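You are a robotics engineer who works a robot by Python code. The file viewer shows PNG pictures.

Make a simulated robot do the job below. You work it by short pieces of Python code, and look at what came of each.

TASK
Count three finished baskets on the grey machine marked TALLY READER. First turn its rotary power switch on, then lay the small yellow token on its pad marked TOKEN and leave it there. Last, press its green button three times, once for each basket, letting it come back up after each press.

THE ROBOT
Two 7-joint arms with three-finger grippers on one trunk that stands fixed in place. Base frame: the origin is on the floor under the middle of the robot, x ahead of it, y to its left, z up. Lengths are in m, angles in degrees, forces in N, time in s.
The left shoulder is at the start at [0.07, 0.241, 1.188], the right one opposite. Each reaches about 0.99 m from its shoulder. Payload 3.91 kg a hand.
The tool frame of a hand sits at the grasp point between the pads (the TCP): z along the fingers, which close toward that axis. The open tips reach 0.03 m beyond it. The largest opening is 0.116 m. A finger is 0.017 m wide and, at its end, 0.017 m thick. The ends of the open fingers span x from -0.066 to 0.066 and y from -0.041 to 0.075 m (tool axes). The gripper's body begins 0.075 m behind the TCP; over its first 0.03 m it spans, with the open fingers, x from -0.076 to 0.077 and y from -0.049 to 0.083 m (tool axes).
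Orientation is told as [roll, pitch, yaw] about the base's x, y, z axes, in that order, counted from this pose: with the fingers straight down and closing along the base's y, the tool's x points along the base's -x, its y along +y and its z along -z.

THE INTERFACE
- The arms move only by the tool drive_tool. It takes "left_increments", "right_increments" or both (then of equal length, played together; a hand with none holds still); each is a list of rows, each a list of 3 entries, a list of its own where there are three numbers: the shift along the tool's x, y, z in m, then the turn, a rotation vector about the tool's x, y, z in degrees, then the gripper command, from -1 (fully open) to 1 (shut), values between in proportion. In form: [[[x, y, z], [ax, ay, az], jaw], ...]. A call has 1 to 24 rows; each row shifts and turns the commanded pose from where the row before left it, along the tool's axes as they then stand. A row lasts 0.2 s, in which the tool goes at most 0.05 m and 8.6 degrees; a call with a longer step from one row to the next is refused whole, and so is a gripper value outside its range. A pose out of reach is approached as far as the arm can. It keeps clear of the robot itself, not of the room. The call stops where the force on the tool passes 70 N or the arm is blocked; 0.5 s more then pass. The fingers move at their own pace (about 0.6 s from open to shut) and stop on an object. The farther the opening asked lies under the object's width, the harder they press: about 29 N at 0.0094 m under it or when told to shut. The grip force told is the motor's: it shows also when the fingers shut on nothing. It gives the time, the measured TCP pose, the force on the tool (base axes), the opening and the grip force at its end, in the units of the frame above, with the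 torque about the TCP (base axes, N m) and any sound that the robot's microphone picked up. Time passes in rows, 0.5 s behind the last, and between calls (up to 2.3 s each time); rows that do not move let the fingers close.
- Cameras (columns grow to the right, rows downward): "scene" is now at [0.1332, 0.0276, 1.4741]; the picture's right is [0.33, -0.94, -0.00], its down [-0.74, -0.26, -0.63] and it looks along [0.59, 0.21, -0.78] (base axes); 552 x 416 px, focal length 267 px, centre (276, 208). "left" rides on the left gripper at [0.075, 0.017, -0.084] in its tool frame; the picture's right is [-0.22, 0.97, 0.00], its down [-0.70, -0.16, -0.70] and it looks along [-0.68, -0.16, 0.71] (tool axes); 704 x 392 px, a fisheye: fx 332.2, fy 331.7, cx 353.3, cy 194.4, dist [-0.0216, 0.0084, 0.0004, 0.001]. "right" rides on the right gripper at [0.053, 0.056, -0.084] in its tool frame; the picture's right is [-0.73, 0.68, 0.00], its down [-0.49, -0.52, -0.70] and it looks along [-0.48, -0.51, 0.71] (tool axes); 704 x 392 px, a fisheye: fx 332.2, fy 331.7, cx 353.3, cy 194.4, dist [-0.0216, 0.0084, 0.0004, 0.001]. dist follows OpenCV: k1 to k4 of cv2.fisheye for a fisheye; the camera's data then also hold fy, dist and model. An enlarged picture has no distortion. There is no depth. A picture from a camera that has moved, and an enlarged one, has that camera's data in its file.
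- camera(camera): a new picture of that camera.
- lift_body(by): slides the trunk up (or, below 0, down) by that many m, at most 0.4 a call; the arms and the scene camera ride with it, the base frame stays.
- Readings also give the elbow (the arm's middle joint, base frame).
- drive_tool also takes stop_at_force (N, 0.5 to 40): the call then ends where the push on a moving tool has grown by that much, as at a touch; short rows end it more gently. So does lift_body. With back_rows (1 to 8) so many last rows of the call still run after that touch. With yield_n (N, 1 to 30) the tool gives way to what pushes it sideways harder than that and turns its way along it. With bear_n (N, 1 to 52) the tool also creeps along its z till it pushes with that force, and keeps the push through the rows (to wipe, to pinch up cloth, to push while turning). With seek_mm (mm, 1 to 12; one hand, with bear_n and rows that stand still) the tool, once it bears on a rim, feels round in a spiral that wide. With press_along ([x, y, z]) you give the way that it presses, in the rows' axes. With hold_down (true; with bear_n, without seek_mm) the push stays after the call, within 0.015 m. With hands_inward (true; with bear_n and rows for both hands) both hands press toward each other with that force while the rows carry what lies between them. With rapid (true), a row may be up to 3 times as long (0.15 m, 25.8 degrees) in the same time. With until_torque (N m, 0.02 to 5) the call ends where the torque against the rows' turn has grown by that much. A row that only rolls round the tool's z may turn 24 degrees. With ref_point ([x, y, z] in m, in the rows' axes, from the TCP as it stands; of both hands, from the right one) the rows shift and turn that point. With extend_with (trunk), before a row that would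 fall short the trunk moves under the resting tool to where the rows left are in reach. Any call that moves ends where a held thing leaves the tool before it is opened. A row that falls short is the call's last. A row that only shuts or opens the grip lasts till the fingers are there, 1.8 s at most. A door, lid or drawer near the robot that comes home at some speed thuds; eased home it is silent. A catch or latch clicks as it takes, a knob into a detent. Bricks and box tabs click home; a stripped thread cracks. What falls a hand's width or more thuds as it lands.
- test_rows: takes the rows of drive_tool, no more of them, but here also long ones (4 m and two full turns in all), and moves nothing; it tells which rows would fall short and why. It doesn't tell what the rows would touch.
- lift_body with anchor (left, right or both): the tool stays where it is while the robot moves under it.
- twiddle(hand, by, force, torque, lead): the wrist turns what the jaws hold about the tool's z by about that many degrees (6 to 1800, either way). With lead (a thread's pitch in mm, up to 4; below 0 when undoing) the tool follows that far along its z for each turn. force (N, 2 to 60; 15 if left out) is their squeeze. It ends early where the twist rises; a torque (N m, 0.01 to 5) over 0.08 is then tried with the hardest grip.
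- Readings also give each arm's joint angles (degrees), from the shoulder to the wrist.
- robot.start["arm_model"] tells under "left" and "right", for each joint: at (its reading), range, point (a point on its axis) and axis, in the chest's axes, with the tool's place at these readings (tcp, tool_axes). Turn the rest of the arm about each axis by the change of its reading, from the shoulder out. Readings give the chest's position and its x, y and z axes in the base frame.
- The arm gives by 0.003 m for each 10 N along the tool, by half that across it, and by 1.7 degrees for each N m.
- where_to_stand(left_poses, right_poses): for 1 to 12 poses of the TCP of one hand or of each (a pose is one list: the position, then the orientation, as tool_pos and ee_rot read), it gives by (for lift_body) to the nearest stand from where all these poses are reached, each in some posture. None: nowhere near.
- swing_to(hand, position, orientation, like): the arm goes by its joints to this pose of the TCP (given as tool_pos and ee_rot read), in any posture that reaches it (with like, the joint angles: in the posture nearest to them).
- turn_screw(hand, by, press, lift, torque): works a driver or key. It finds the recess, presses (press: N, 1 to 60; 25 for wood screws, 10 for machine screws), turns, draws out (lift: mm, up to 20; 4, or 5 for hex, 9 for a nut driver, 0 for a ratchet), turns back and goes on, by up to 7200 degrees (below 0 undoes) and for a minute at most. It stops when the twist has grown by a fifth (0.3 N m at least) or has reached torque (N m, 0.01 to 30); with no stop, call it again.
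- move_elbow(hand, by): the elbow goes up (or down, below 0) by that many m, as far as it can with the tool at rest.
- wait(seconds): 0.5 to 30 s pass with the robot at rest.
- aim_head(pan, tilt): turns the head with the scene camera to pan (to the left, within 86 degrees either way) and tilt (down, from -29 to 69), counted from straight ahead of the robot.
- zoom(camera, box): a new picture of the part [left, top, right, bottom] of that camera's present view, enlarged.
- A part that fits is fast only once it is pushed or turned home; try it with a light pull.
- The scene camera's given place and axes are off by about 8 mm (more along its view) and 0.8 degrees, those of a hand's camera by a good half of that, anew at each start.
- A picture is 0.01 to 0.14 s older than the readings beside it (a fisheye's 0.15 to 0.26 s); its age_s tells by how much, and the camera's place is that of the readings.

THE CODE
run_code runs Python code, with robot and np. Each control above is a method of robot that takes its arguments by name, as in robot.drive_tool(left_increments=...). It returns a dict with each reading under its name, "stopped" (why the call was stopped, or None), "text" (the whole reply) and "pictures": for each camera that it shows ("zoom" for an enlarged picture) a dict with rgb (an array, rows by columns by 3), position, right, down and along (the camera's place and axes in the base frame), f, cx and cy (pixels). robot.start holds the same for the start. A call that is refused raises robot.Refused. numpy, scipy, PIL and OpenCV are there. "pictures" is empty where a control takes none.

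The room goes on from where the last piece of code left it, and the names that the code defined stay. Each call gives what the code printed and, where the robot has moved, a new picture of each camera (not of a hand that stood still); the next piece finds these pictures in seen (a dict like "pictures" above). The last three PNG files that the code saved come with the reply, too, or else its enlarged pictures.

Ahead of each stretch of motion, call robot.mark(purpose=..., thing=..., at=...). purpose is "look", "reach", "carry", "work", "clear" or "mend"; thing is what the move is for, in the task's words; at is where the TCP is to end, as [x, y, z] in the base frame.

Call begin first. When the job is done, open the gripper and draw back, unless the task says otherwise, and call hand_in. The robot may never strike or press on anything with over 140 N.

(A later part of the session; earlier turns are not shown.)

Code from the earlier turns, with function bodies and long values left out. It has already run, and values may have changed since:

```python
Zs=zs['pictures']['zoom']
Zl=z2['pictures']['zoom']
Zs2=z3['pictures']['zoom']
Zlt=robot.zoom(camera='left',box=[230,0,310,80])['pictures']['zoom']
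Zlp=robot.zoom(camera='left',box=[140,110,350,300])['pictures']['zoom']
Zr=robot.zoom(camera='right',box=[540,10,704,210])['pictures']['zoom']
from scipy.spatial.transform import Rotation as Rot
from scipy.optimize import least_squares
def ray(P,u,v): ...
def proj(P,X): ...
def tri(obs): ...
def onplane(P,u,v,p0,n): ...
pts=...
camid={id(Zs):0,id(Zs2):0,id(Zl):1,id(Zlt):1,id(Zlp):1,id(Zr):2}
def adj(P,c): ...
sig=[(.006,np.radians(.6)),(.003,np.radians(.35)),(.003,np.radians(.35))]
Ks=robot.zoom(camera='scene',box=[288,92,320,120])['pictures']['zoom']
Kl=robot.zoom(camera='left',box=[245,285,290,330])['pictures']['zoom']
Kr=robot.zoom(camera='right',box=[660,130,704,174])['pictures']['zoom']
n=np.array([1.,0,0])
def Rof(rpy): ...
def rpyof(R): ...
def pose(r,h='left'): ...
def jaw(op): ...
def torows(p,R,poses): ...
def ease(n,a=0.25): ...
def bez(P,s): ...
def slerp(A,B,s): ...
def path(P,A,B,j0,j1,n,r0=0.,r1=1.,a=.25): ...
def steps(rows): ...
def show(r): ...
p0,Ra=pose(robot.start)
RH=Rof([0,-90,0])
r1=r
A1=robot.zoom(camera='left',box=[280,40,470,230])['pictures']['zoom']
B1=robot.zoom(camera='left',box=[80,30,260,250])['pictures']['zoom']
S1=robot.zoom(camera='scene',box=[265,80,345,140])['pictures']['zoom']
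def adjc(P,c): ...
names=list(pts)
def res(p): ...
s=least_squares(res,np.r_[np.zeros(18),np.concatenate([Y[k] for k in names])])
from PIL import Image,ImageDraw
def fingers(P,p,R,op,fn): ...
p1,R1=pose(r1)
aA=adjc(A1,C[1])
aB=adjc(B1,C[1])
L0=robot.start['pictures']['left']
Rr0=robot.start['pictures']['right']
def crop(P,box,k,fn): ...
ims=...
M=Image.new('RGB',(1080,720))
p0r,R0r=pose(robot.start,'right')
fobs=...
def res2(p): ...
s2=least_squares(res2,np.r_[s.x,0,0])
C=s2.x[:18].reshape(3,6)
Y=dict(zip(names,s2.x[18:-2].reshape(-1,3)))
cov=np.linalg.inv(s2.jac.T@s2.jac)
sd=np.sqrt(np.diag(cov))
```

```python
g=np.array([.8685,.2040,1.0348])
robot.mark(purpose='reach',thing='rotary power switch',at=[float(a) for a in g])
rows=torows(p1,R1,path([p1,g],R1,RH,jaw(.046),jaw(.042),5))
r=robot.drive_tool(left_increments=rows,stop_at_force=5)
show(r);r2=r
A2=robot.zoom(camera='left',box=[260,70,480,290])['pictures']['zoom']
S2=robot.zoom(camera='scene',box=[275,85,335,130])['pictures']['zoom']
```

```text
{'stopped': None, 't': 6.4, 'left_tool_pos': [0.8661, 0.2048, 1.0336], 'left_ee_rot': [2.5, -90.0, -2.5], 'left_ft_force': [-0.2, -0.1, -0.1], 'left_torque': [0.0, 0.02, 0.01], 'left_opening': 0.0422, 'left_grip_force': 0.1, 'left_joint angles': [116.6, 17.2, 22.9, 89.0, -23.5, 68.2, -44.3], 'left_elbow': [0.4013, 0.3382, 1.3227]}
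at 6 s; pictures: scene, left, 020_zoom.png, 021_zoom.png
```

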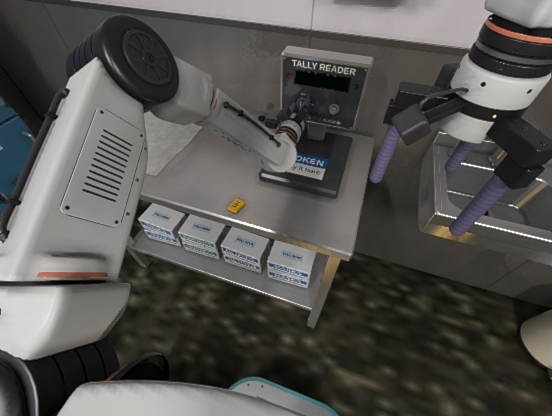

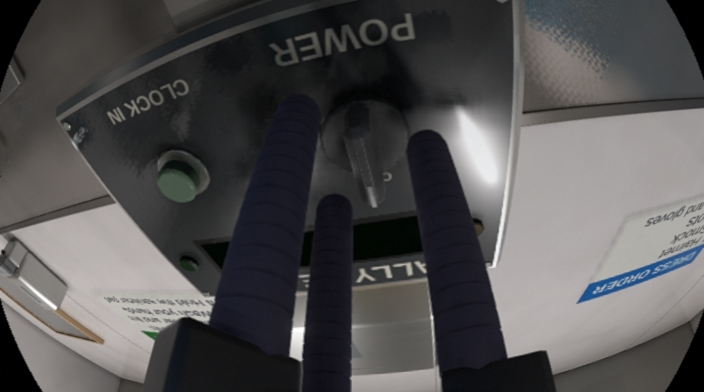

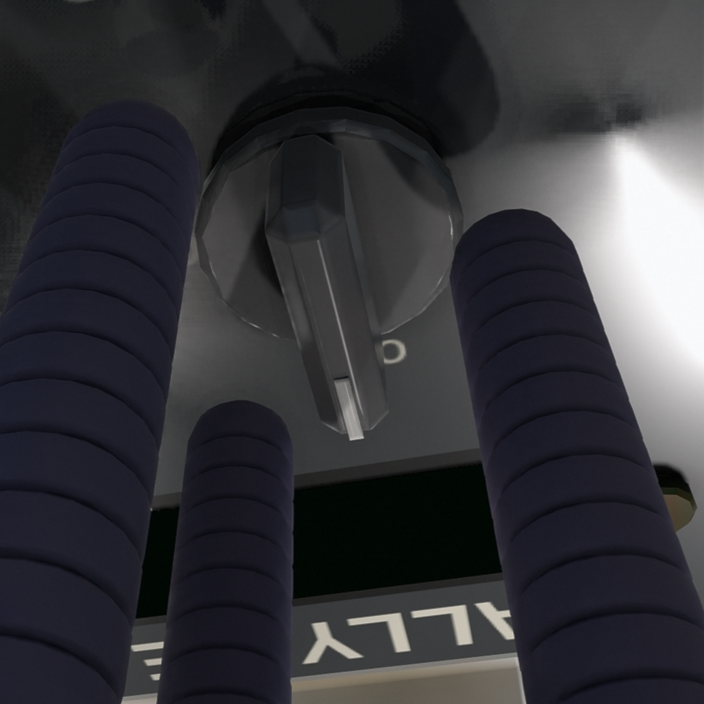

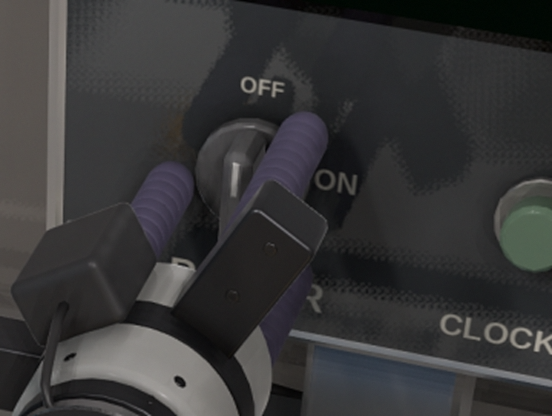

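```python
camid[id(A2)]=1;camid[id(S2)]=0
p2,R2=pose(r2)
pts['mtop']+=[(A2,356,439)];pts['mbot']+=[(A2,342,378)]
fobs+=[(A2,p2,R2,.0422,330,128,171,3),(A2,p2,R2,.0422,90,514,272,3),(A2,p2,R2,.0422,210,240,453,3)]
fobs_all=list(fobs)
for sel in (fobs_all,fobs_all[6:]):
    fobs=sel
    s3=least_squares(res2,s2.x)
    C=s3.x[:18].reshape(3,6);Y=dict(zip(names,s3.x[18:-2].reshape(-1,3)))
    print(C[:,:3],np.degrees(C[:,3:]),np.sqrt(np.mean(s3.fun**2)),s3.x[-2:],s3.fun[-14:])
    for k in('mtop','mbot','btn','OFF','POWER','token','lab_nl'):print(k,Y[k])
    aA=adjc(A2,C[1]);xd=Y['POWER'][0]-.005
    E=np.array([onplane(aA,u,v,[xd,0,0],n) for u,v in[(197,232),(463,230),(300,119),(380,128),(230,155),(240,315),(285,336),(425,305),(445,175)]])
    f=least_squares(lambda c:np.hypot(E[:,1]-c[0],E[:,2]-c[1])-c[2],[.2,1.03,.02]);print('disc',xd,f.x)
    print([onplane(aA,u,v,[Y['mtop'][0]+.004,0,0],n) for u,v in[(266,232),(346,222),(320,420),(388,412)]])
```

```text
[[-0.0012 -0.0009 -0.0088]
 [-0.0018 -0.0022 -0.0074]
 [-0.0008 -0.0011 -0.0112]] [[ 0.521  -0.1764  0.3832]
 [ 0.8578  0.1245  0.0483]
 [ 0.4621 -0.5184 -0.2916]] 0.971737226558913 [-0.0016  0.0009] [-0.2943 -2.9085 -1.0737 -3.0721  0.1691 -2.609  -0.1829  1.714  -0.229
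  1.8473 -0.4546  2.1099 -0.3147  0.4577]
mtop [0.878  0.2094 1.0528]
mbot [0.8783 0.2097 1.0412]
btn [0.8944 0.1089 1.0347]
OFF [0.9083 0.21   1.0643]
POWER [0.9086 0.2109 0.9903]
token [0.5784 0.3146 0.8647]
lab_nl [0.7392 0.2313 0.8906]
disc 0.9036233048190546 [0.2102 1.0338 0.0202]
[array([0.882 , 0.2051, 1.0165]), array([0.882 , 0.2152, 1.0173]), array([0.882 , 0.2049, 1.0504]), array([0.882 , 0.2151, 1.051 ])]
[[-0.0003  0.0002 -0.0095]
 [-0.0024 -0.0029 -0.0079]
 [-0.0026 -0.0015 -0.0048]] [[ 0.6322 -0.2084  0.3806]
 [ 0.6073  0.2743  0.2035]
 [ 0.4613  0.0739 -0.161 ]] 0.8940949817343 [-0.0016  0.0011] [-0.0971 -2.0096 -0.4862 -2.5724  0.4916 -2.0871  0.0208  2.5055  0.3248
  2.3031 -0.1484  2.5958 -0.3273  0.5333]
mtop [0.8789 0.2092 1.0535]
mbot [0.8793 0.2095 1.0418]
btn [0.8955 0.1083 1.035 ]
OFF [0.909  0.2097 1.0652]
POWER [0.9095 0.2109 0.9912]
token [0.58   0.3146 0.8625]
lab_nl [0.7408 0.2314 0.8904]
disc 0.9044954624160861 [0.21   1.0341 0.0204]
[array([0.8829, 0.2048, 1.0166]), array([0.8829, 0.215 , 1.0175]), array([0.8829, 0.2046, 1.051 ]), array([0.8829, 0.2149, 1.0517])]
at 6 s; pictures: none, as the robot has not moved
```

```python
g=np.array([.8693,.2053,1.034])
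robot.mark(purpose='reach',thing='rotary power switch',at=[float(a) for a in g])
rows=torows(p2,R2,[(g,R2,jaw(.034)),(g,R2,jaw(.024)),(g,R2,jaw(.010)),(g,R2,jaw(.010))])
r=robot.drive_tool(left_increments=rows)
print(r['text']);r3=r
A3=robot.zoom(camera='left',box=[260,70,480,290])['pictures']['zoom']
S3=robot.zoom(camera='scene',box=[275,85,335,130])['pictures']['zoom']
```

```text
t: 7.7
left_tool_pos: [0.8701, 0.2065, 1.0342]
left_ee_rot: [-0.8, -89.9, 0.6]
left_ft_force: [-0.8, -1.0, 1.0]
left_mean force: [-0.43, -0.65, 0.55]
left_torque: [-0.03, 0.02, 0.19]
left_opening: 0.0184
left_grip_force: 23.7
left_joint angles: [116.4, 17.2, 23.0, 88.2, -23.6, 67.3, -43.8]
left_elbow: [0.3996, 0.3371, 1.3178]
right_tool_pos: [0.4272, -0.0806, 1.2429]
right_ee_rot: [0.0, 0.2, -0.1]
right_ft_force: [-0.5, 0.5, -0.8]
right_mean force: [0.22, -0.03, 0.1]
right_torque: [-0.03, -0.01, -0.01]
right_opening: 0.1158
right_grip_force: 0.0
right_joint angles: [147.0, 35.8, 69.7, 111.9, 101.8, 109.3, -147.6]
right_elbow: [0.2518, -0.4348, 1.4494]
left joints allow a turn about the tool's z of: [120.0, -300.0]
trunk travel left (down, up): [-0.725, 0.115]
chest position: [0.0044, 0.0005, 1.1879]
chest axes: [[1.0, -0.0001, -0.0039], [0.0001, 1.0, 0.0001], [0.0039, -0.0001, 1.0]]
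head pan, tilt: [19.2, 51.0]
at 8 s; pictures: scene, left, 024_zoom.png, 025_zoom.png
```

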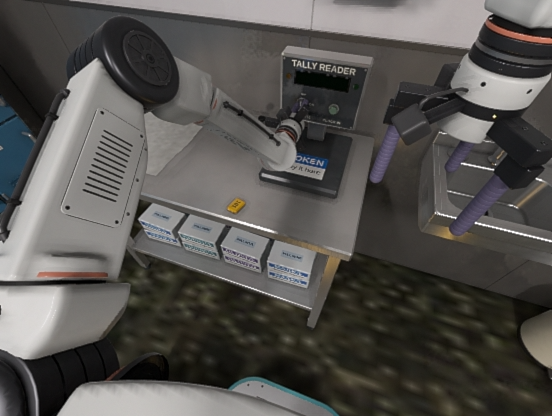

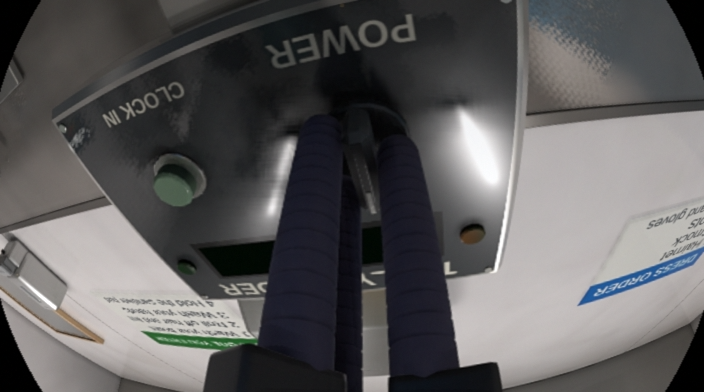

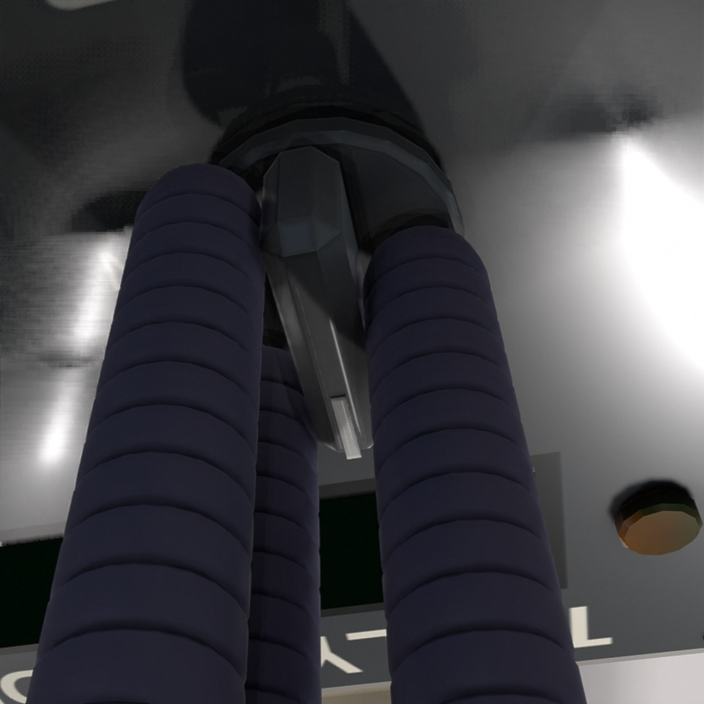

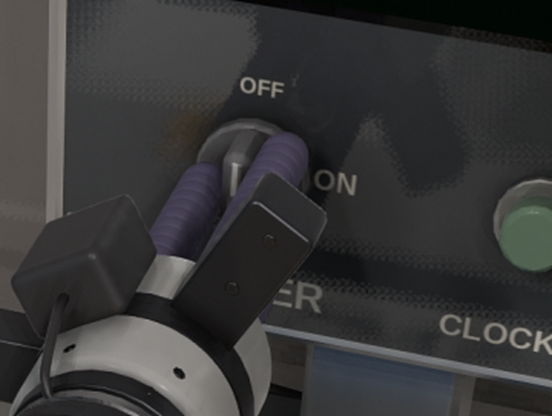

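```python
p3,R3=pose(r3)
ang=np.diff(np.r_[0,ease(13,.17)])*90;print(ang)
robot.mark(purpose='work',thing='rotary power switch',at=[.870,.2109,1.0298])
r=robot.drive_tool(left_increments=[[[0,0,0],[0,0,float(a)],jaw(.010)] for a in ang],ref_point=[0,.0044,0],until_torque=.6)
print(r['text']);r4=r
A4=robot.zoom(camera='left',box=[260,70,480,290])['pictures']['zoom']
S4=robot.zoom(camera='scene',box=[265,40,385,135])['pictures']['zoom']
```

```text
[1.8994 5.6736 8.2604 8.3411 8.3411 8.3411 8.3411 8.3411 8.3411 8.3411
 8.2552 5.6491 1.8749]
t: 10.6
left_tool_pos: [0.87, 0.2098, 1.0302]
left_ee_rot: [89.9, 0.0, -90.2]
left_ft_force: [-1.0, -0.8, 0.7]
left_torque: [-0.02, 0.03, 0.32]
left_opening: 0.0184
left_grip_force: 23.7
left_joint angles: [119.8, -10.7, -6.5, 88.0, -11.5, 67.4, -101.2]
left_elbow: [0.4029, 0.1772, 1.3433]
right_tool_pos: [0.4276, -0.0813, 1.2435]
right_ee_rot: [0.0, 0.2, -0.1]
right_ft_force: [-0.3, 0.1, 0.1]
right_torque: [0.0, 0.0, 0.01]
right_opening: 0.1158
right_grip_force: 0.0
right_joint angles: [147.0, 35.8, 69.7, 111.9, 101.8, 109.2, -147.6]
right_elbow: [0.2554, -0.433, 1.4473]
left joints allow a turn about the tool's z of: [30.0, -360.0]
trunk travel left (down, up): [-0.725, 0.115]
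chest position: [0.004, -0.0021, 1.1883]
chest axes: [[1.0, 0.0, -0.0041], [0.0, 1.0, 0.0006], [0.0041, -0.0006, 1.0]]
head pan, tilt: [19.2, 51.0]
heard: click
at 11 s; pictures: scene, left, 028_zoom.png, 029_zoom.png
```

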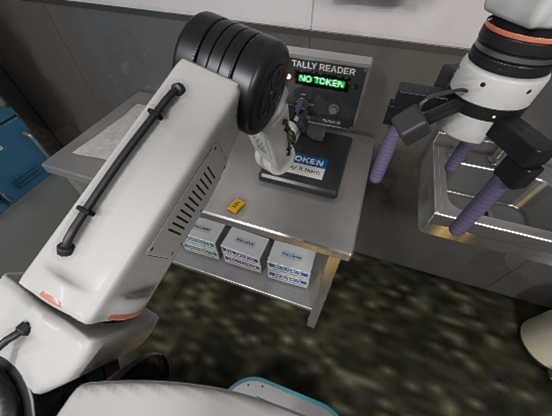

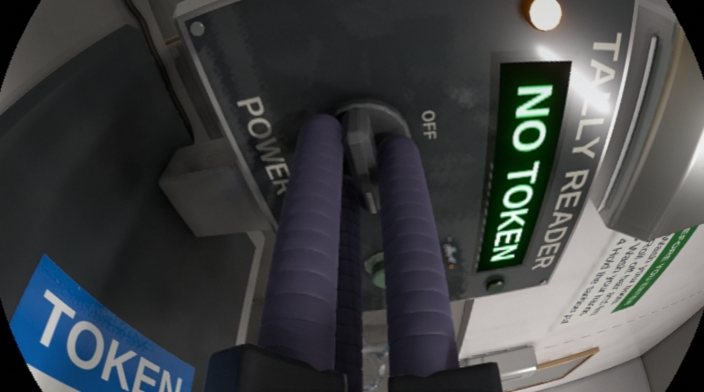

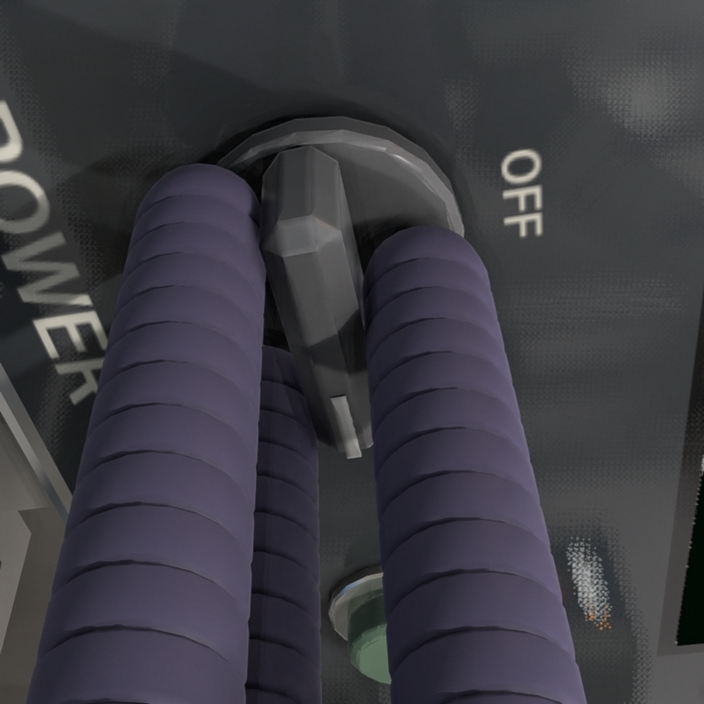

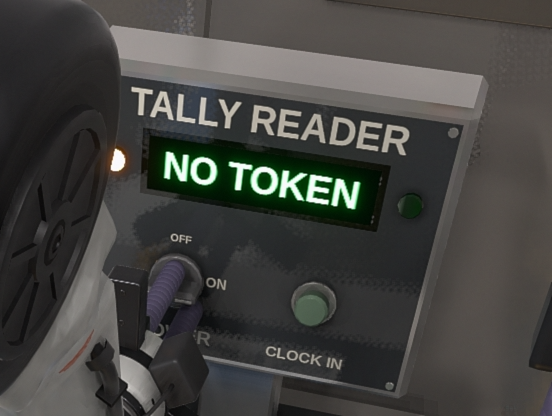

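```python
up=np.array([0,0,1.])
aT=adjc(Zlt,C[1]);zt=Y['token'][2]
cs=np.array([onplane(aT,u,v,[0,0,zt-.003],up) for u,v in[(262,225),(474,228),(503,497),(308,490)]]);print(cs,cs.mean(0))
d=(cs[2]+cs[3]-cs[0]-cs[1]);print(np.degrees(np.arctan2(d[1],d[0])))
print('pad corner bottom',tri([(adjc(Zs2,C[0]),166,229),(adjc(Zlp,C[1]),510,113)]))
print('label centre',np.mean([Y[k] for k in('lab_nl','lab_nr','lab_fr','lab_fl')],0))
p4,R4=pose(r4)
RT=Rof([0,0,-105]);tk=Y['token'].copy()
preT=np.array([tk[0],tk[1],.945])
back=p4+[-.035,0,0]
P2=[(p4,R4,jaw(.042)),(p4,R4,jaw(.042)),(p4+[-.012,0,0],R4,jaw(.042)),(back,R4,jaw(.042))]
ss=np.linspace(0,1,2001);v=np.clip((1-ss)/.25,0,1);cum=np.cumsum(v);cum/=cum[-1]
N=15
for s_ in np.interp(np.arange(1,N+1)/N,ss,cum):
    P2.append((bez([back,back+[-.13,0,0],preT+[0,0,.10],preT],s_),slerp(R4,RT,min(1,s_/.95)),jaw(.042+.028*min(1,s_*1.5))))
rows2=torows(p4,R4,P2);print(steps(rows2),len(rows2))
print(robot.test_rows(left_increments=rows2)['text'])
RP=Rof([0,0,-90])
ext=[(preT-[0,0,.063],RT,0),(np.array([.68,.24,.98]),RT,0),(np.array([.79,.16,.92]),RP,0),(np.array([.79,.16,.97]),RP,0),(np.array([.85,.11,1.03]),R4,0)]
print(robot.test_rows(left_increments=torows(p4,R4,P2+ext))['text'])
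Tz=robot.zoom(camera='scene',box=[220,192,252,218])['pictures']['zoom']
```

```text
[[0.5545 0.3034 0.8595]
 [0.563  0.3386 0.8595]
 [0.6058 0.327  0.8595]
 [0.5964 0.2921 0.8595]] [0.5799 0.3153 0.8595]
-15.106850623748551
pad corner bottom (array([0.7032, 0.2856, 0.8592]), [0.0001, 0.0001])
label centre [0.7899 0.1614 0.8904]
(np.float64(0.029838195248069757), np.float64(7.338937440532123)) 19
every row is in reach
every row is in reach
at 11 s; pictures: scene, 033_zoom.png
```

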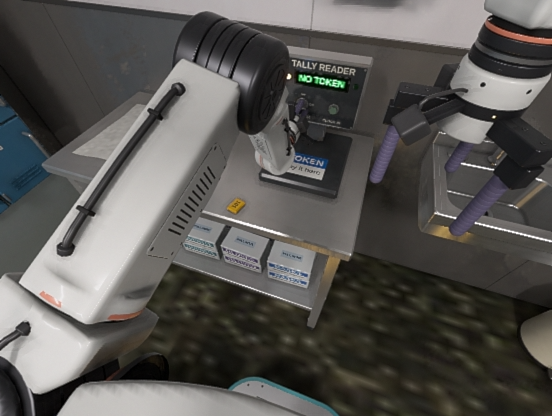

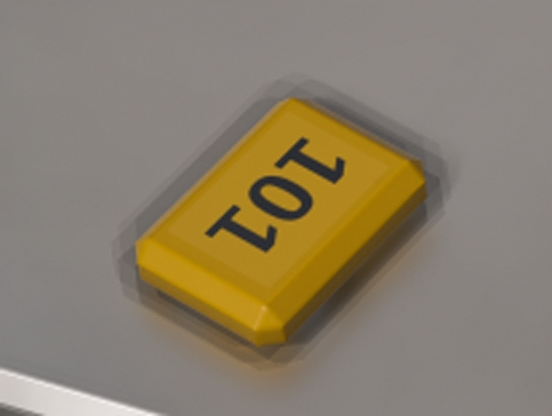

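```python
robot.mark(purpose='clear',thing='rotary power switch',at=[float(a) for a in back])
ra=robot.drive_tool(left_increments=rows2[:4])
show(ra)
if ra['stopped'] is None:
    robot.mark(purpose='reach',thing='small yellow token',at=[float(a) for a in preT])
    r=robot.drive_tool(left_increments=rows2[4:])
    print(r['text']);r5=r
```

```text
{'stopped': None, 't': 12.1, 'left_tool_pos': [0.8369, 0.2083, 1.0311], 'left_ee_rot': [89.9, 0.0, -90.2], 'left_ft_force': [1.0, 0.1, -0.4], 'left_torque': [0.02, 0.01, 0.04], 'left_opening': 0.0417, 'left_grip_force': 0.0, 'left_joint angles': [123.0, -10.6, -5.0, 95.4, -13.4, 72.6, -103.4], 'left_elbow': [0.391, 0.1745, 1.3589]}
t: 15.5
left_tool_pos: [0.582, 0.3146, 0.9442]
left_ee_rot: [0.2, 0.1, -105.1]
left_ft_force: [0.9, -0.1, 0.3]
left_torque: [0.01, 0.03, -0.01]
left_opening: 0.07
left_grip_force: 0.0
left_joint angles: [143.6, 16.2, 1.3, 105.6, -10.6, -45.2, -84.4]
left_elbow: [0.3068, 0.3442, 1.4548]
right_tool_pos: [0.4281, -0.0801, 1.2444]
right_ee_rot: [0.0, 0.2, -0.1]
right_ft_force: [0.2, 0.4, 0.1]
right_torque: [-0.02, 0.0, -0.01]
right_opening: 0.1158
right_grip_force: 0.0
right_joint angles: [147.0, 35.8, 69.7, 111.9, 101.8, 109.2, -147.6]
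right_elbow: [0.2506, -0.4356, 1.4453]
left joints allow a turn about the tool's z of: [130.0, -180.0]
trunk travel left (down, up): [-0.725, 0.115]
chest position: [0.0036, 0.0014, 1.1872]
chest axes: [[1.0, 0.0, -0.0038], [0.0, 1.0, -0.0003], [0.0038, 0.0003, 1.0]]
head pan, tilt: [19.2, 51.0]
at 15 s; pictures: scene, left
```

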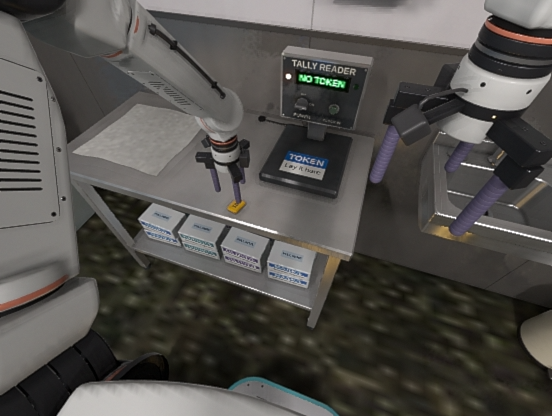

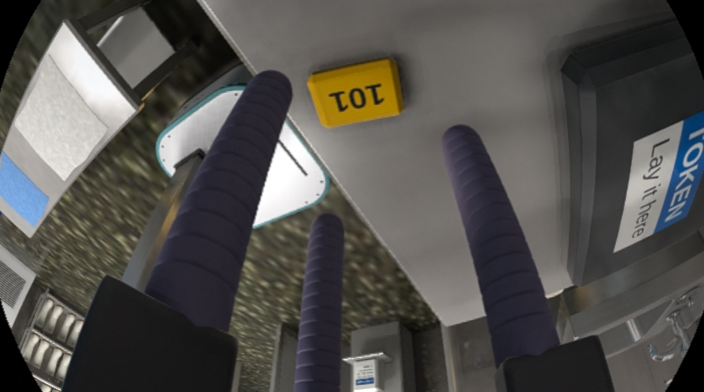

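```python
T5=robot.zoom(camera='left',box=[295,35,415,155])['pictures']['zoom']
Lb5=robot.zoom(camera='left',box=[540,90,704,290])['pictures']['zoom']
S5=robot.zoom(camera='scene',box=[265,40,385,135])['pictures']['zoom']
```

```text
at 15 s; pictures: 038_zoom.png, 039_zoom.png, 040_zoom.png
```

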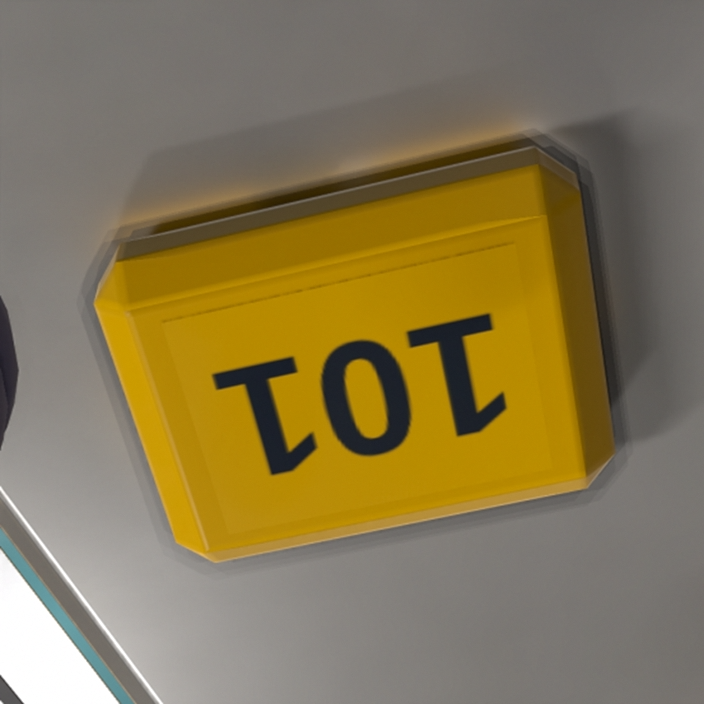

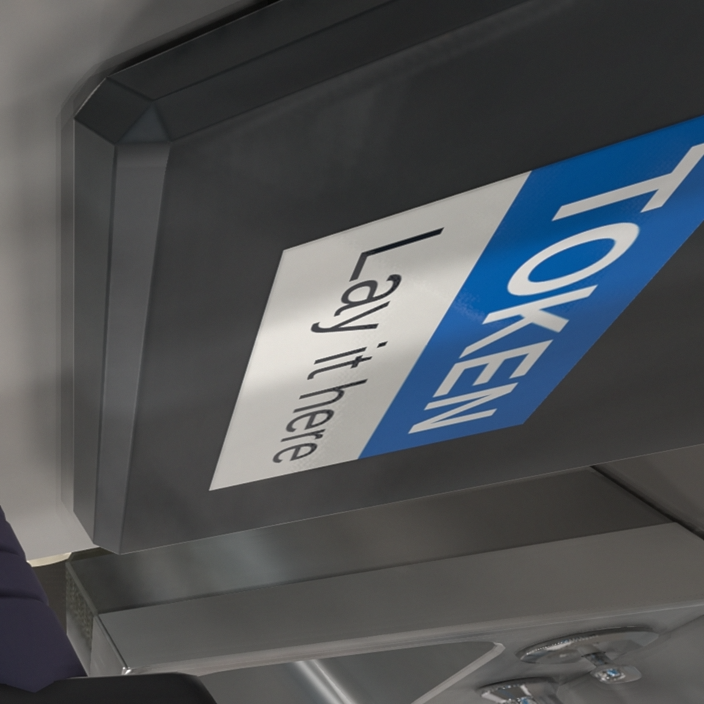

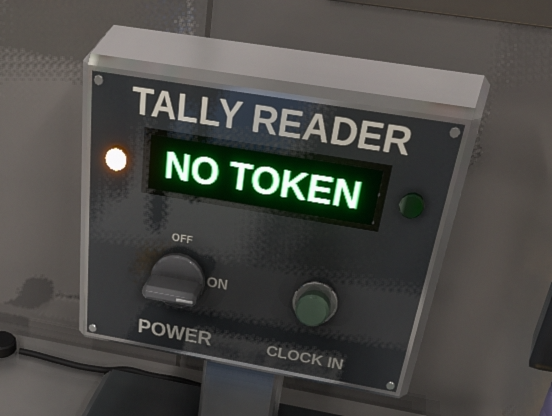

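```python
camid[id(T5)]=1;camid[id(Lb5)]=1;camid[id(Tz)]=0
pts['token']=[(Tz,280,197),(Zlt,381,372),(Zr,482,203),(T5,366,398)]
pts['lab_nl']+=[(Lb5,283,249)];pts['lab_nr']+=[(Lb5,209,490)];pts['lab_fr']+=[(Lb5,523,424)]
fobs=fobs_all
s4=least_squares(res2,s3.x,loss='soft_l1')
C=s4.x[:18].reshape(3,6);Y=dict(zip(names,s4.x[18:-2].reshape(-1,3)))
print(C[:,:3],np.degrees(C[:,3:]),np.sqrt(np.mean(s4.fun**2)),s4.x[-2:],s4.fun[:8])
for k in('mtop','btn','POWER','token','lab_nl','lab_nr','lab_fr'):print(k,Y[k])
aT=adjc(T5,C[1]);zt=Y['token'][2]
top=np.array([onplane(aT,u,v,[0,0,zt],up) for u,v in[(131,311),(546,215),(585,478),(207,551)]]);print(top,top.mean(0))
print([np.linalg.norm(top[i]-top[i-1]) for i in range(4)])
d=top[1]+top[2]-top[0]-top[3];print(np.degrees(np.arctan2(d[1],d[0])))
for dz in(.003,.0035,.004):
    mid=np.array([onplane(aT,u,v,[0,0,zt-dz],up) for u,v in[(116,262),(538,165),(580,193),(613,453),(586,489),(218,563),(177,543),(95,301)]]);
    print(dz,((mid-top.mean(0))@RT)[:,:2].T)
e=d/np.linalg.norm(d);nn=np.cross(up,e)
w=top.mean(0)+nn*.018
print([onplane(aT,u,v,w,nn) for u,v in[(538,165),(535,146),(116,262),(122,243)]])
```

```text
[[-0.0013 -0.0012 -0.0075]
 [-0.0011 -0.0042 -0.003 ]
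 [-0.0015 -0.0026 -0.0086]] [[ 0.5706 -0.0514  0.1687]
 [ 0.4338 -0.1631 -0.1802]
 [ 0.2846 -0.2759 -0.1533]] 1.1491502400881477 [-0.0002 -0.0001] [-0.2519  0.18    0.6465 -0.307   0.3316  0.9814  0.2507  0.3499]
mtop [0.8795 0.2092 1.0529]
btn [0.8954 0.1093 1.0361]
POWER [0.9091 0.2104 0.9914]
token [0.5815 0.3133 0.865 ]
lab_nl [0.74   0.2305 0.8931]
lab_nr [0.7398 0.0908 0.8931]
lab_fr [0.84   0.0907 0.8933]
[[0.5651 0.3327 0.865 ]
 [0.6055 0.3221 0.865 ]
 [0.598  0.2941 0.865 ]
 [0.5574 0.3054 0.865 ]] [0.5815 0.3136 0.865 ]
[np.float64(0.028365102213307476), np.float64(0.041810573653469005), np.float64(0.028949225393813602), np.float64(0.04212675434662766)]
-15.147763824842855
0.003 [[ 0.0182  0.0181  0.0145 -0.014  -0.0177 -0.0177 -0.0141  0.0148]
 [-0.0214  0.021   0.0246  0.0244  0.021  -0.0211 -0.0248 -0.0247]]
0.0035 [[ 0.018   0.0179  0.0143 -0.0143 -0.018  -0.018  -0.0144  0.0146]
 [-0.0215  0.021   0.0246  0.0244  0.021  -0.0212 -0.025  -0.0249]]
0.004 [[ 0.0178  0.0177  0.0141 -0.0146 -0.0183 -0.0183 -0.0147  0.0144]
 [-0.0216  0.021   0.0246  0.0244  0.021  -0.0213 -0.0251 -0.025 ]]
[array([0.6065, 0.3255, 0.8616]), array([0.6066, 0.3254, 0.8567]), array([0.5655, 0.3366, 0.8617]), array([0.5656, 0.3365, 0.8572])]
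at 15 s; pictures: none, as the robot has not moved
```

```python
p5,R5=pose(r5)
gT=np.array([.5815,.3135,.8885])+RT[:,1]*.0025
robot.mark(purpose='reach',thing='small yellow token',at=[float(gT[0]),float(gT[1]),.884])
r=robot.drive_tool(left_increments=torows(p5,R5,path([p5,gT],R5,RT,jaw(.07),jaw(.062),5)))
show(r)
p,R=pose(r)
rows=[[[0,0,.0011],[0,0,0],jaw(.062)] for i in range(9)]+[[[0,0,-.0012],[0,0,0],jaw(.062)]]
r=robot.drive_tool(left_increments=rows,stop_at_force=2.5,back_rows=1)
print(r['text']);r6=r
T6=robot.zoom(camera='left',box=[240,60,500,290])['pictures']['zoom']
Tz6=robot.zoom(camera='scene',box=[205,175,265,225])['pictures']['zoom']
```

```text
{'stopped': None, 't': 17.4, 'left_tool_pos': [0.5831, 0.3139, 0.8889], 'left_ee_rot': [-0.2, -0.1, -105.1], 'left_ft_force': [-0.1, 0.8, 0.2], 'left_torque': [0.0, -0.02, 0.0], 'left_opening': 0.0621, 'left_grip_force': 0.0, 'left_joint angles': [136.4, 15.8, 1.8, 103.9, -13.0, -39.4, -85.2], 'left_elbow': [0.3416, 0.3384, 1.4242]}
t: 19.5
left_tool_pos: [0.5833, 0.3128, 0.8811]
left_ee_rot: [-0.1, 0.0, -105.1]
left_ft_force: [0.2, -0.4, 0.3]
left_torque: [0.03, -0.04, -0.02]
left_opening: 0.0621
left_grip_force: 0.0
left_joint angles: [135.3, 15.8, 1.8, 103.6, -13.5, -38.4, -85.3]
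left_elbow: [0.3417, 0.3427, 1.4178]
right_tool_pos: [0.4278, -0.0801, 1.2445]
right_ee_rot: [0.0, 0.2, -0.1]
right_ft_force: [-0.3, -0.2, -0.1]
right_torque: [0.0, 0.04, -0.03]
right_opening: 0.1158
right_grip_force: 0.1
right_joint angles: [147.0, 35.8, 69.7, 111.9, 101.8, 109.2, -147.6]
right_elbow: [0.2506, -0.4356, 1.4453]
left joints allow a turn about the tool's z of: [130.0, -220.0]
trunk travel left (down, up): [-0.725, 0.115]
chest position: [0.0035, 0.0013, 1.1872]
chest axes: [[1.0, 0.0, -0.0037], [0.0, 1.0, -0.0003], [0.0037, 0.0003, 1.0]]
head pan, tilt: [19.2, 51.0]
at 20 s; pictures: scene, left, 043_zoom.png, 044_zoom.png
```

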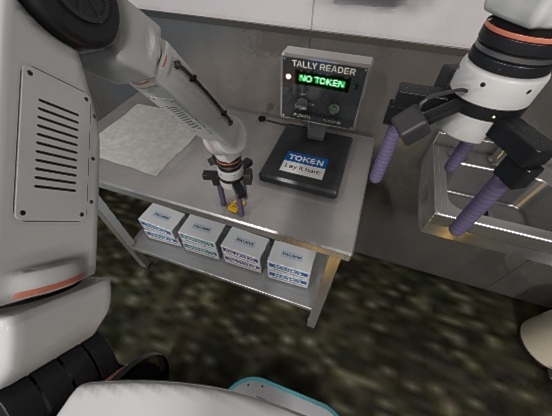

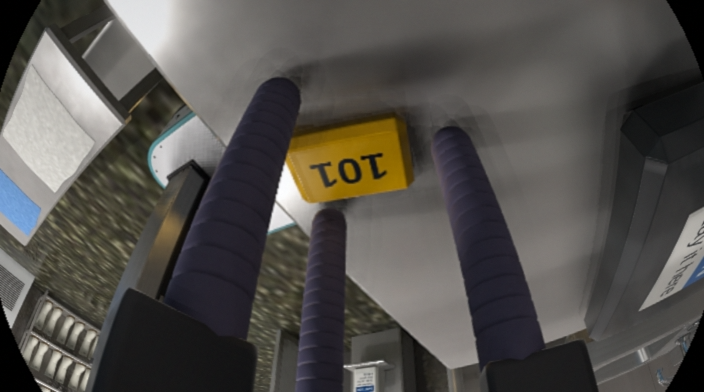

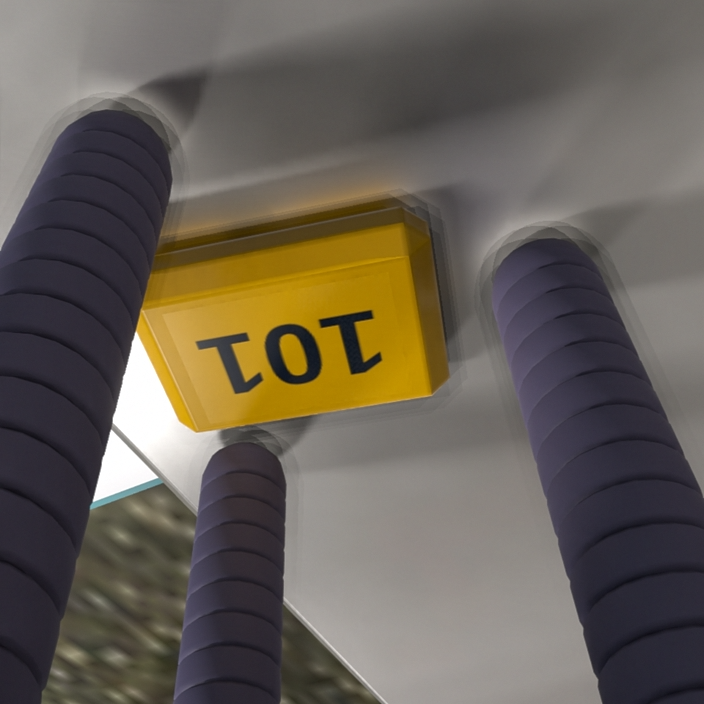

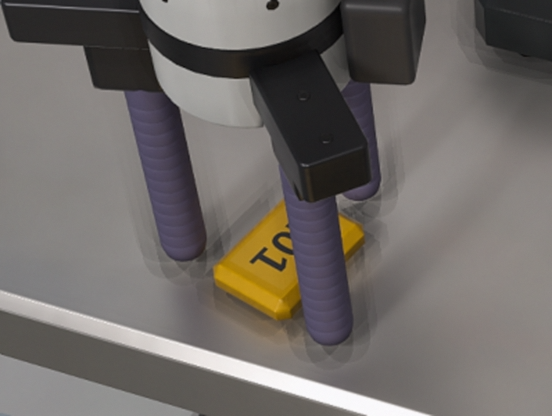

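```python
a5,a6=adjc(T5,C[1]),adjc(T6,C[1]);p6,R6=pose(r6)
for o in ([(a5,366,398),(a6,293,353)],[(a5,546,215),(a6,409,255)],[(a5,585,478),(a6,433,392)],[(a5,535,146),(a6,402,208)],[(a5,538,165),(a6,404,222)]):
    Xx,rr=tri(o);print(Xx,rr,R6.T@(Xx-p6))
fingers(a6,p6,R6,.0621,'f6.png')
```

```text
[0.5818 0.3137 0.8658] [0.0001, 0.0001] [ 0.0005 -0.0017  0.0153]
[0.6057 0.3232 0.8676] [0.0001, 0.0001] [0.0158 0.0189 0.0135]
[0.5979 0.2932 0.8635] [0.0, 0.0] [-0.0151  0.0192  0.0176]
[0.6069 0.3276 0.8626] [0.0001, 0.0001] [0.0205 0.019  0.0185]
[0.6067 0.3267 0.8647] [0.0001, 0.0001] [0.0195 0.019  0.0163]
at 20 s; pictures: f6.png
```

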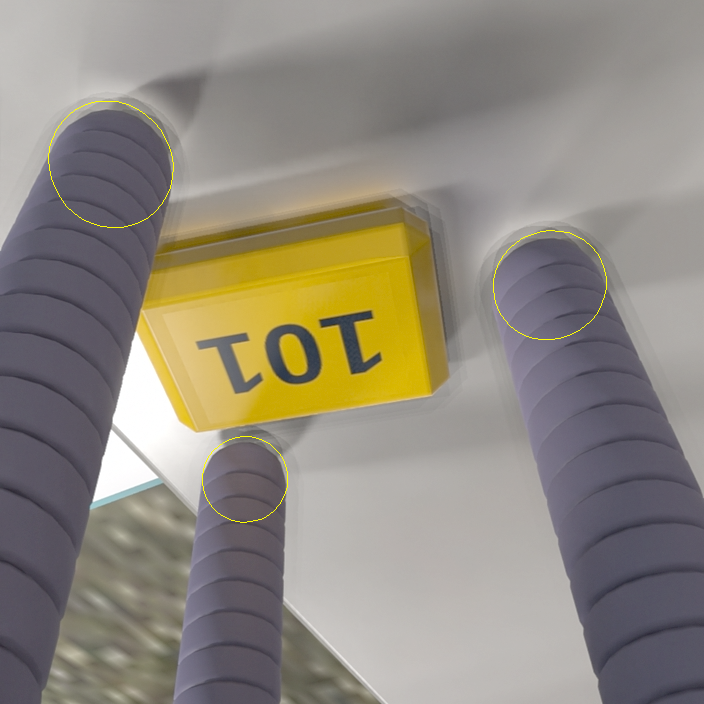

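```python
robot.mark(purpose='reach',thing='small yellow token',at=[.5833,.3128,.880])
rows=[[[0,0,.001],[0,0,0],jaw(.052)],[[0,0,0],[0,0,0],jaw(.043)],[[0,0,0],[0,0,0],jaw(.035)],[[0,0,0],[0,0,0],jaw(.035)]]
r=robot.drive_tool(left_increments=rows)
show(r);r7=r
T7=robot.zoom(camera='left',box=[240,60,500,290])['pictures']['zoom']
Tz7=robot.zoom(camera='scene',box=[205,175,265,225])['pictures']['zoom']
```

```text
{'stopped': None, 't': 20.6, 'left_tool_pos': [0.5827, 0.3126, 0.8796], 'left_ee_rot': [-0.1, -0.1, -105.1], 'left_ft_force': [-0.2, 0.3, 2.0], 'left_mean force': [-0.46, 0.44, 1.97], 'left_torque': [-0.01, -0.01, -0.03], 'left_opening': 0.0426, 'left_grip_force': 26.0, 'left_joint angles': [135.4, 15.8, 1.8, 103.8, -13.5, -38.3, -85.3], 'left_elbow': [0.3442, 0.3408, 1.4197]}
at 21 s; pictures: scene, left, 047_zoom.png, 048_zoom.png
```

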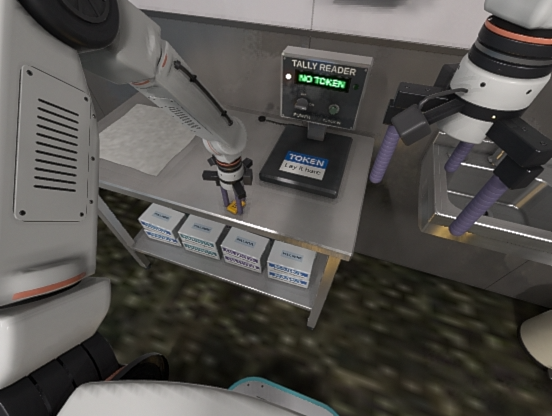

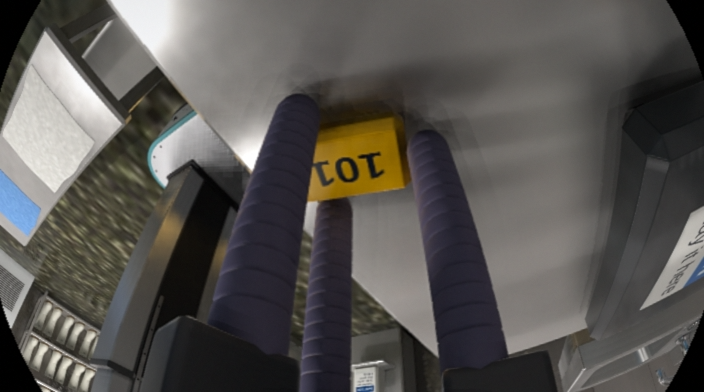

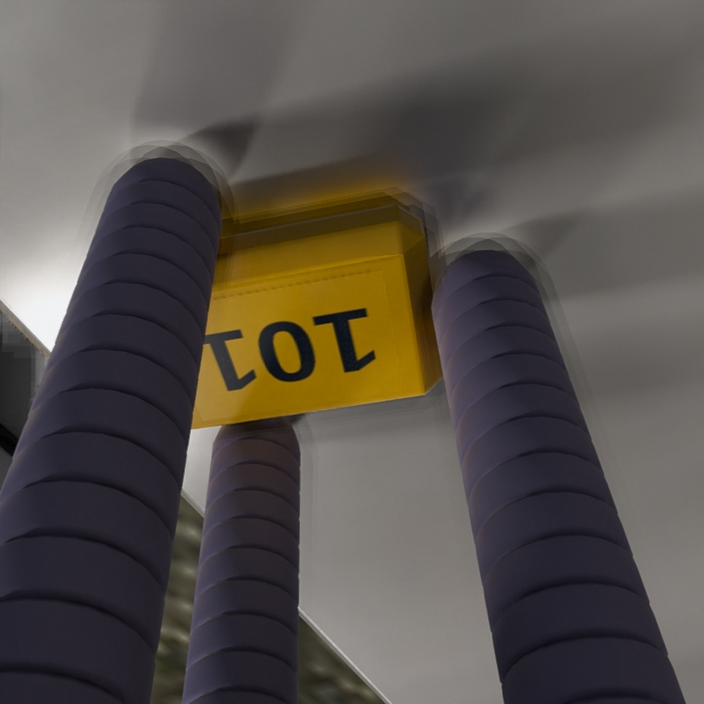

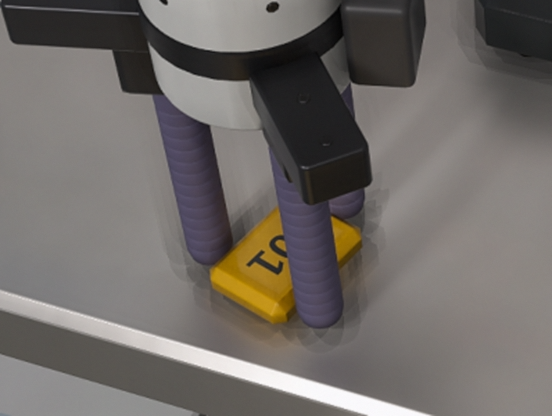

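```python
p7,R7=pose(r7)
ov=np.array([.791,.161,.928])
P3=path([p7,p7+[0,0,.12],ov+[-.02,.015,.06],ov],R7,RP,jaw(.035),jaw(.035),13,r0=.1,r1=.9)
print(np.array([q for q,_,_ in P3]))
rows=torows(p7,R7,P3);print(steps(rows))
robot.mark(purpose='carry',thing='small yellow token',at=[.791,.161,.920])
r=robot.drive_tool(left_increments=rows)
print(r['text']);r8=r
T8=robot.zoom(camera='left',box=[240,60,500,290])['pictures']['zoom']
```

```text
[[0.5828 0.3125 0.8852]
 [0.5849 0.311  0.9008]
 [0.5931 0.305  0.9231]
 [0.6111 0.292  0.9451]
 [0.6357 0.2741 0.9604]
 [0.6643 0.2533 0.9692]
 [0.6947 0.2312 0.972 ]
 [0.7246 0.2095 0.9694]
 [0.7517 0.1898 0.962 ]
 [0.7734 0.174  0.9504]
 [0.7853 0.1652 0.9387]
 [0.7899 0.1618 0.9308]
 [0.791  0.161  0.928 ]]
(np.float64(0.03770250623550479), np.float64(1.9359930335996922))
t: 23.5
left_tool_pos: [0.7927, 0.1621, 0.9264]
left_ee_rot: [-0.1, 0.2, -89.8]
left_ft_force: [-0.1, -0.3, -0.1]
left_torque: [-0.02, 0.01, 0.03]
left_opening: 0.0426
left_grip_force: 25.9
left_joint angles: [111.1, -1.9, 11.3, 46.8, 10.7, -76.7, -57.8]
left_elbow: [0.4258, 0.2206, 1.2925]
right_tool_pos: [0.427, -0.0812, 1.2433]
right_ee_rot: [0.0, 0.2, -0.1]
right_ft_force: [0.7, 0.7, 0.0]
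right_torque: [-0.01, -0.01, 0.03]
right_opening: 0.1158
right_grip_force: 0.0
right_joint angles: [147.1, 35.8, 69.8, 112.0, 101.9, 109.3, -147.5]
right_elbow: [0.2525, -0.4328, 1.45]
left joints allow a turn about the tool's z of: [130.0, -240.0]
trunk travel left (down, up): [-0.725, 0.115]
chest position: [0.0041, -0.0004, 1.1856]
chest axes: [[1.0, 0.0, -0.0045], [0.0, 1.0, 0.0003], [0.0045, -0.0003, 1.0]]
head pan, tilt: [19.2, 51.0]
at 24 s; pictures: scene, left, 051_zoom.png
```

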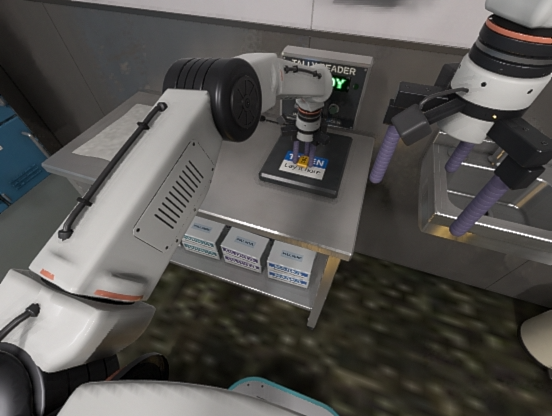

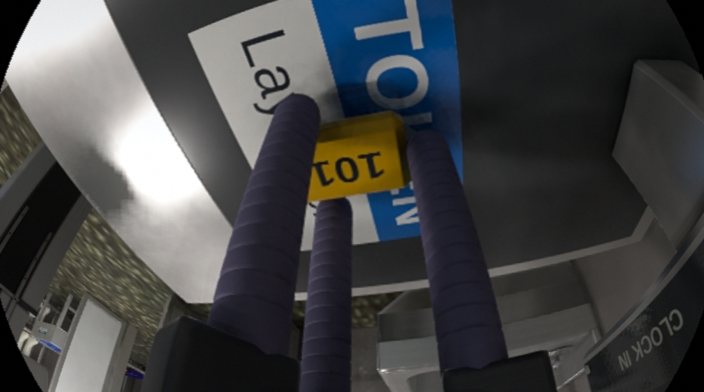

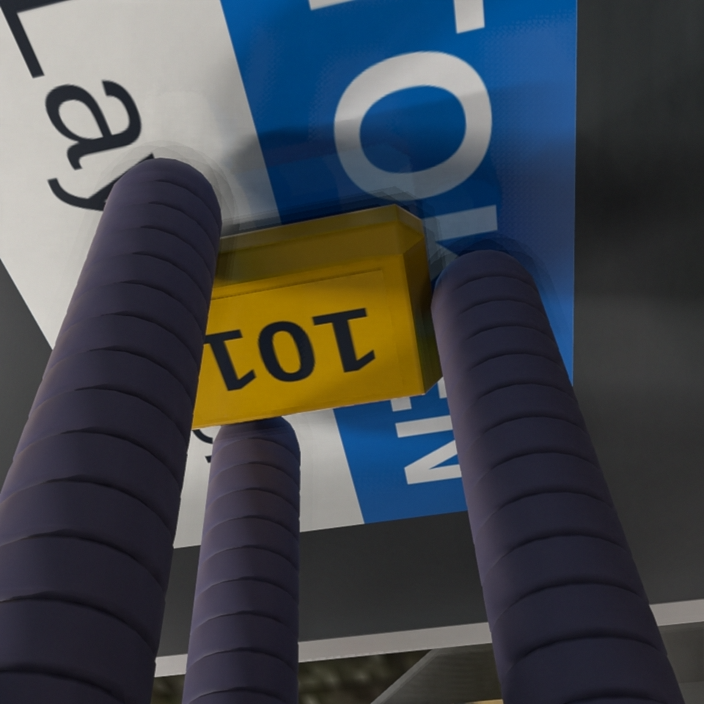

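```python
robot.mark(purpose='carry',thing='small yellow token',at=[.7925,.162,.919])
r=robot.drive_tool(left_increments=[[[0,0,.0013],[0,0,0],jaw(.035)] for i in range(10)],stop_at_force=2.5)
show(r);print(r['stopped']);r9=r
T9=robot.zoom(camera='left',box=[240,60,500,290])['pictures']['zoom']
```

```text
{'stopped': "stopped in row 8 (left hand): the force on the tool changed by as much as was asked; the commanded pose now lies on the row's line, as far along as the tool got", 't': 25.7, 'left_tool_pos': [0.7931, 0.1606, 0.9205], 'left_ee_rot': [-0.1, 0.2, -89.8], 'left_ft_force': [0.4, -0.2, -0.1], 'left_torque': [0.02, -0.01, 0.04], 'left_opening': 0.0426, 'left_grip_force': 25.3, 'left_joint angles': [110.6, -2.0, 11.2, 46.7, 10.5, -76.2, -58.0], 'left_elbow': [0.4245, 0.2219, 1.2864]}
stopped in row 8 (left hand): the force on the tool changed by as much as was asked; the commanded pose now lies on the row's line, as far along as the tool got
at 26 s; pictures: scene, left, 054_zoom.png
```

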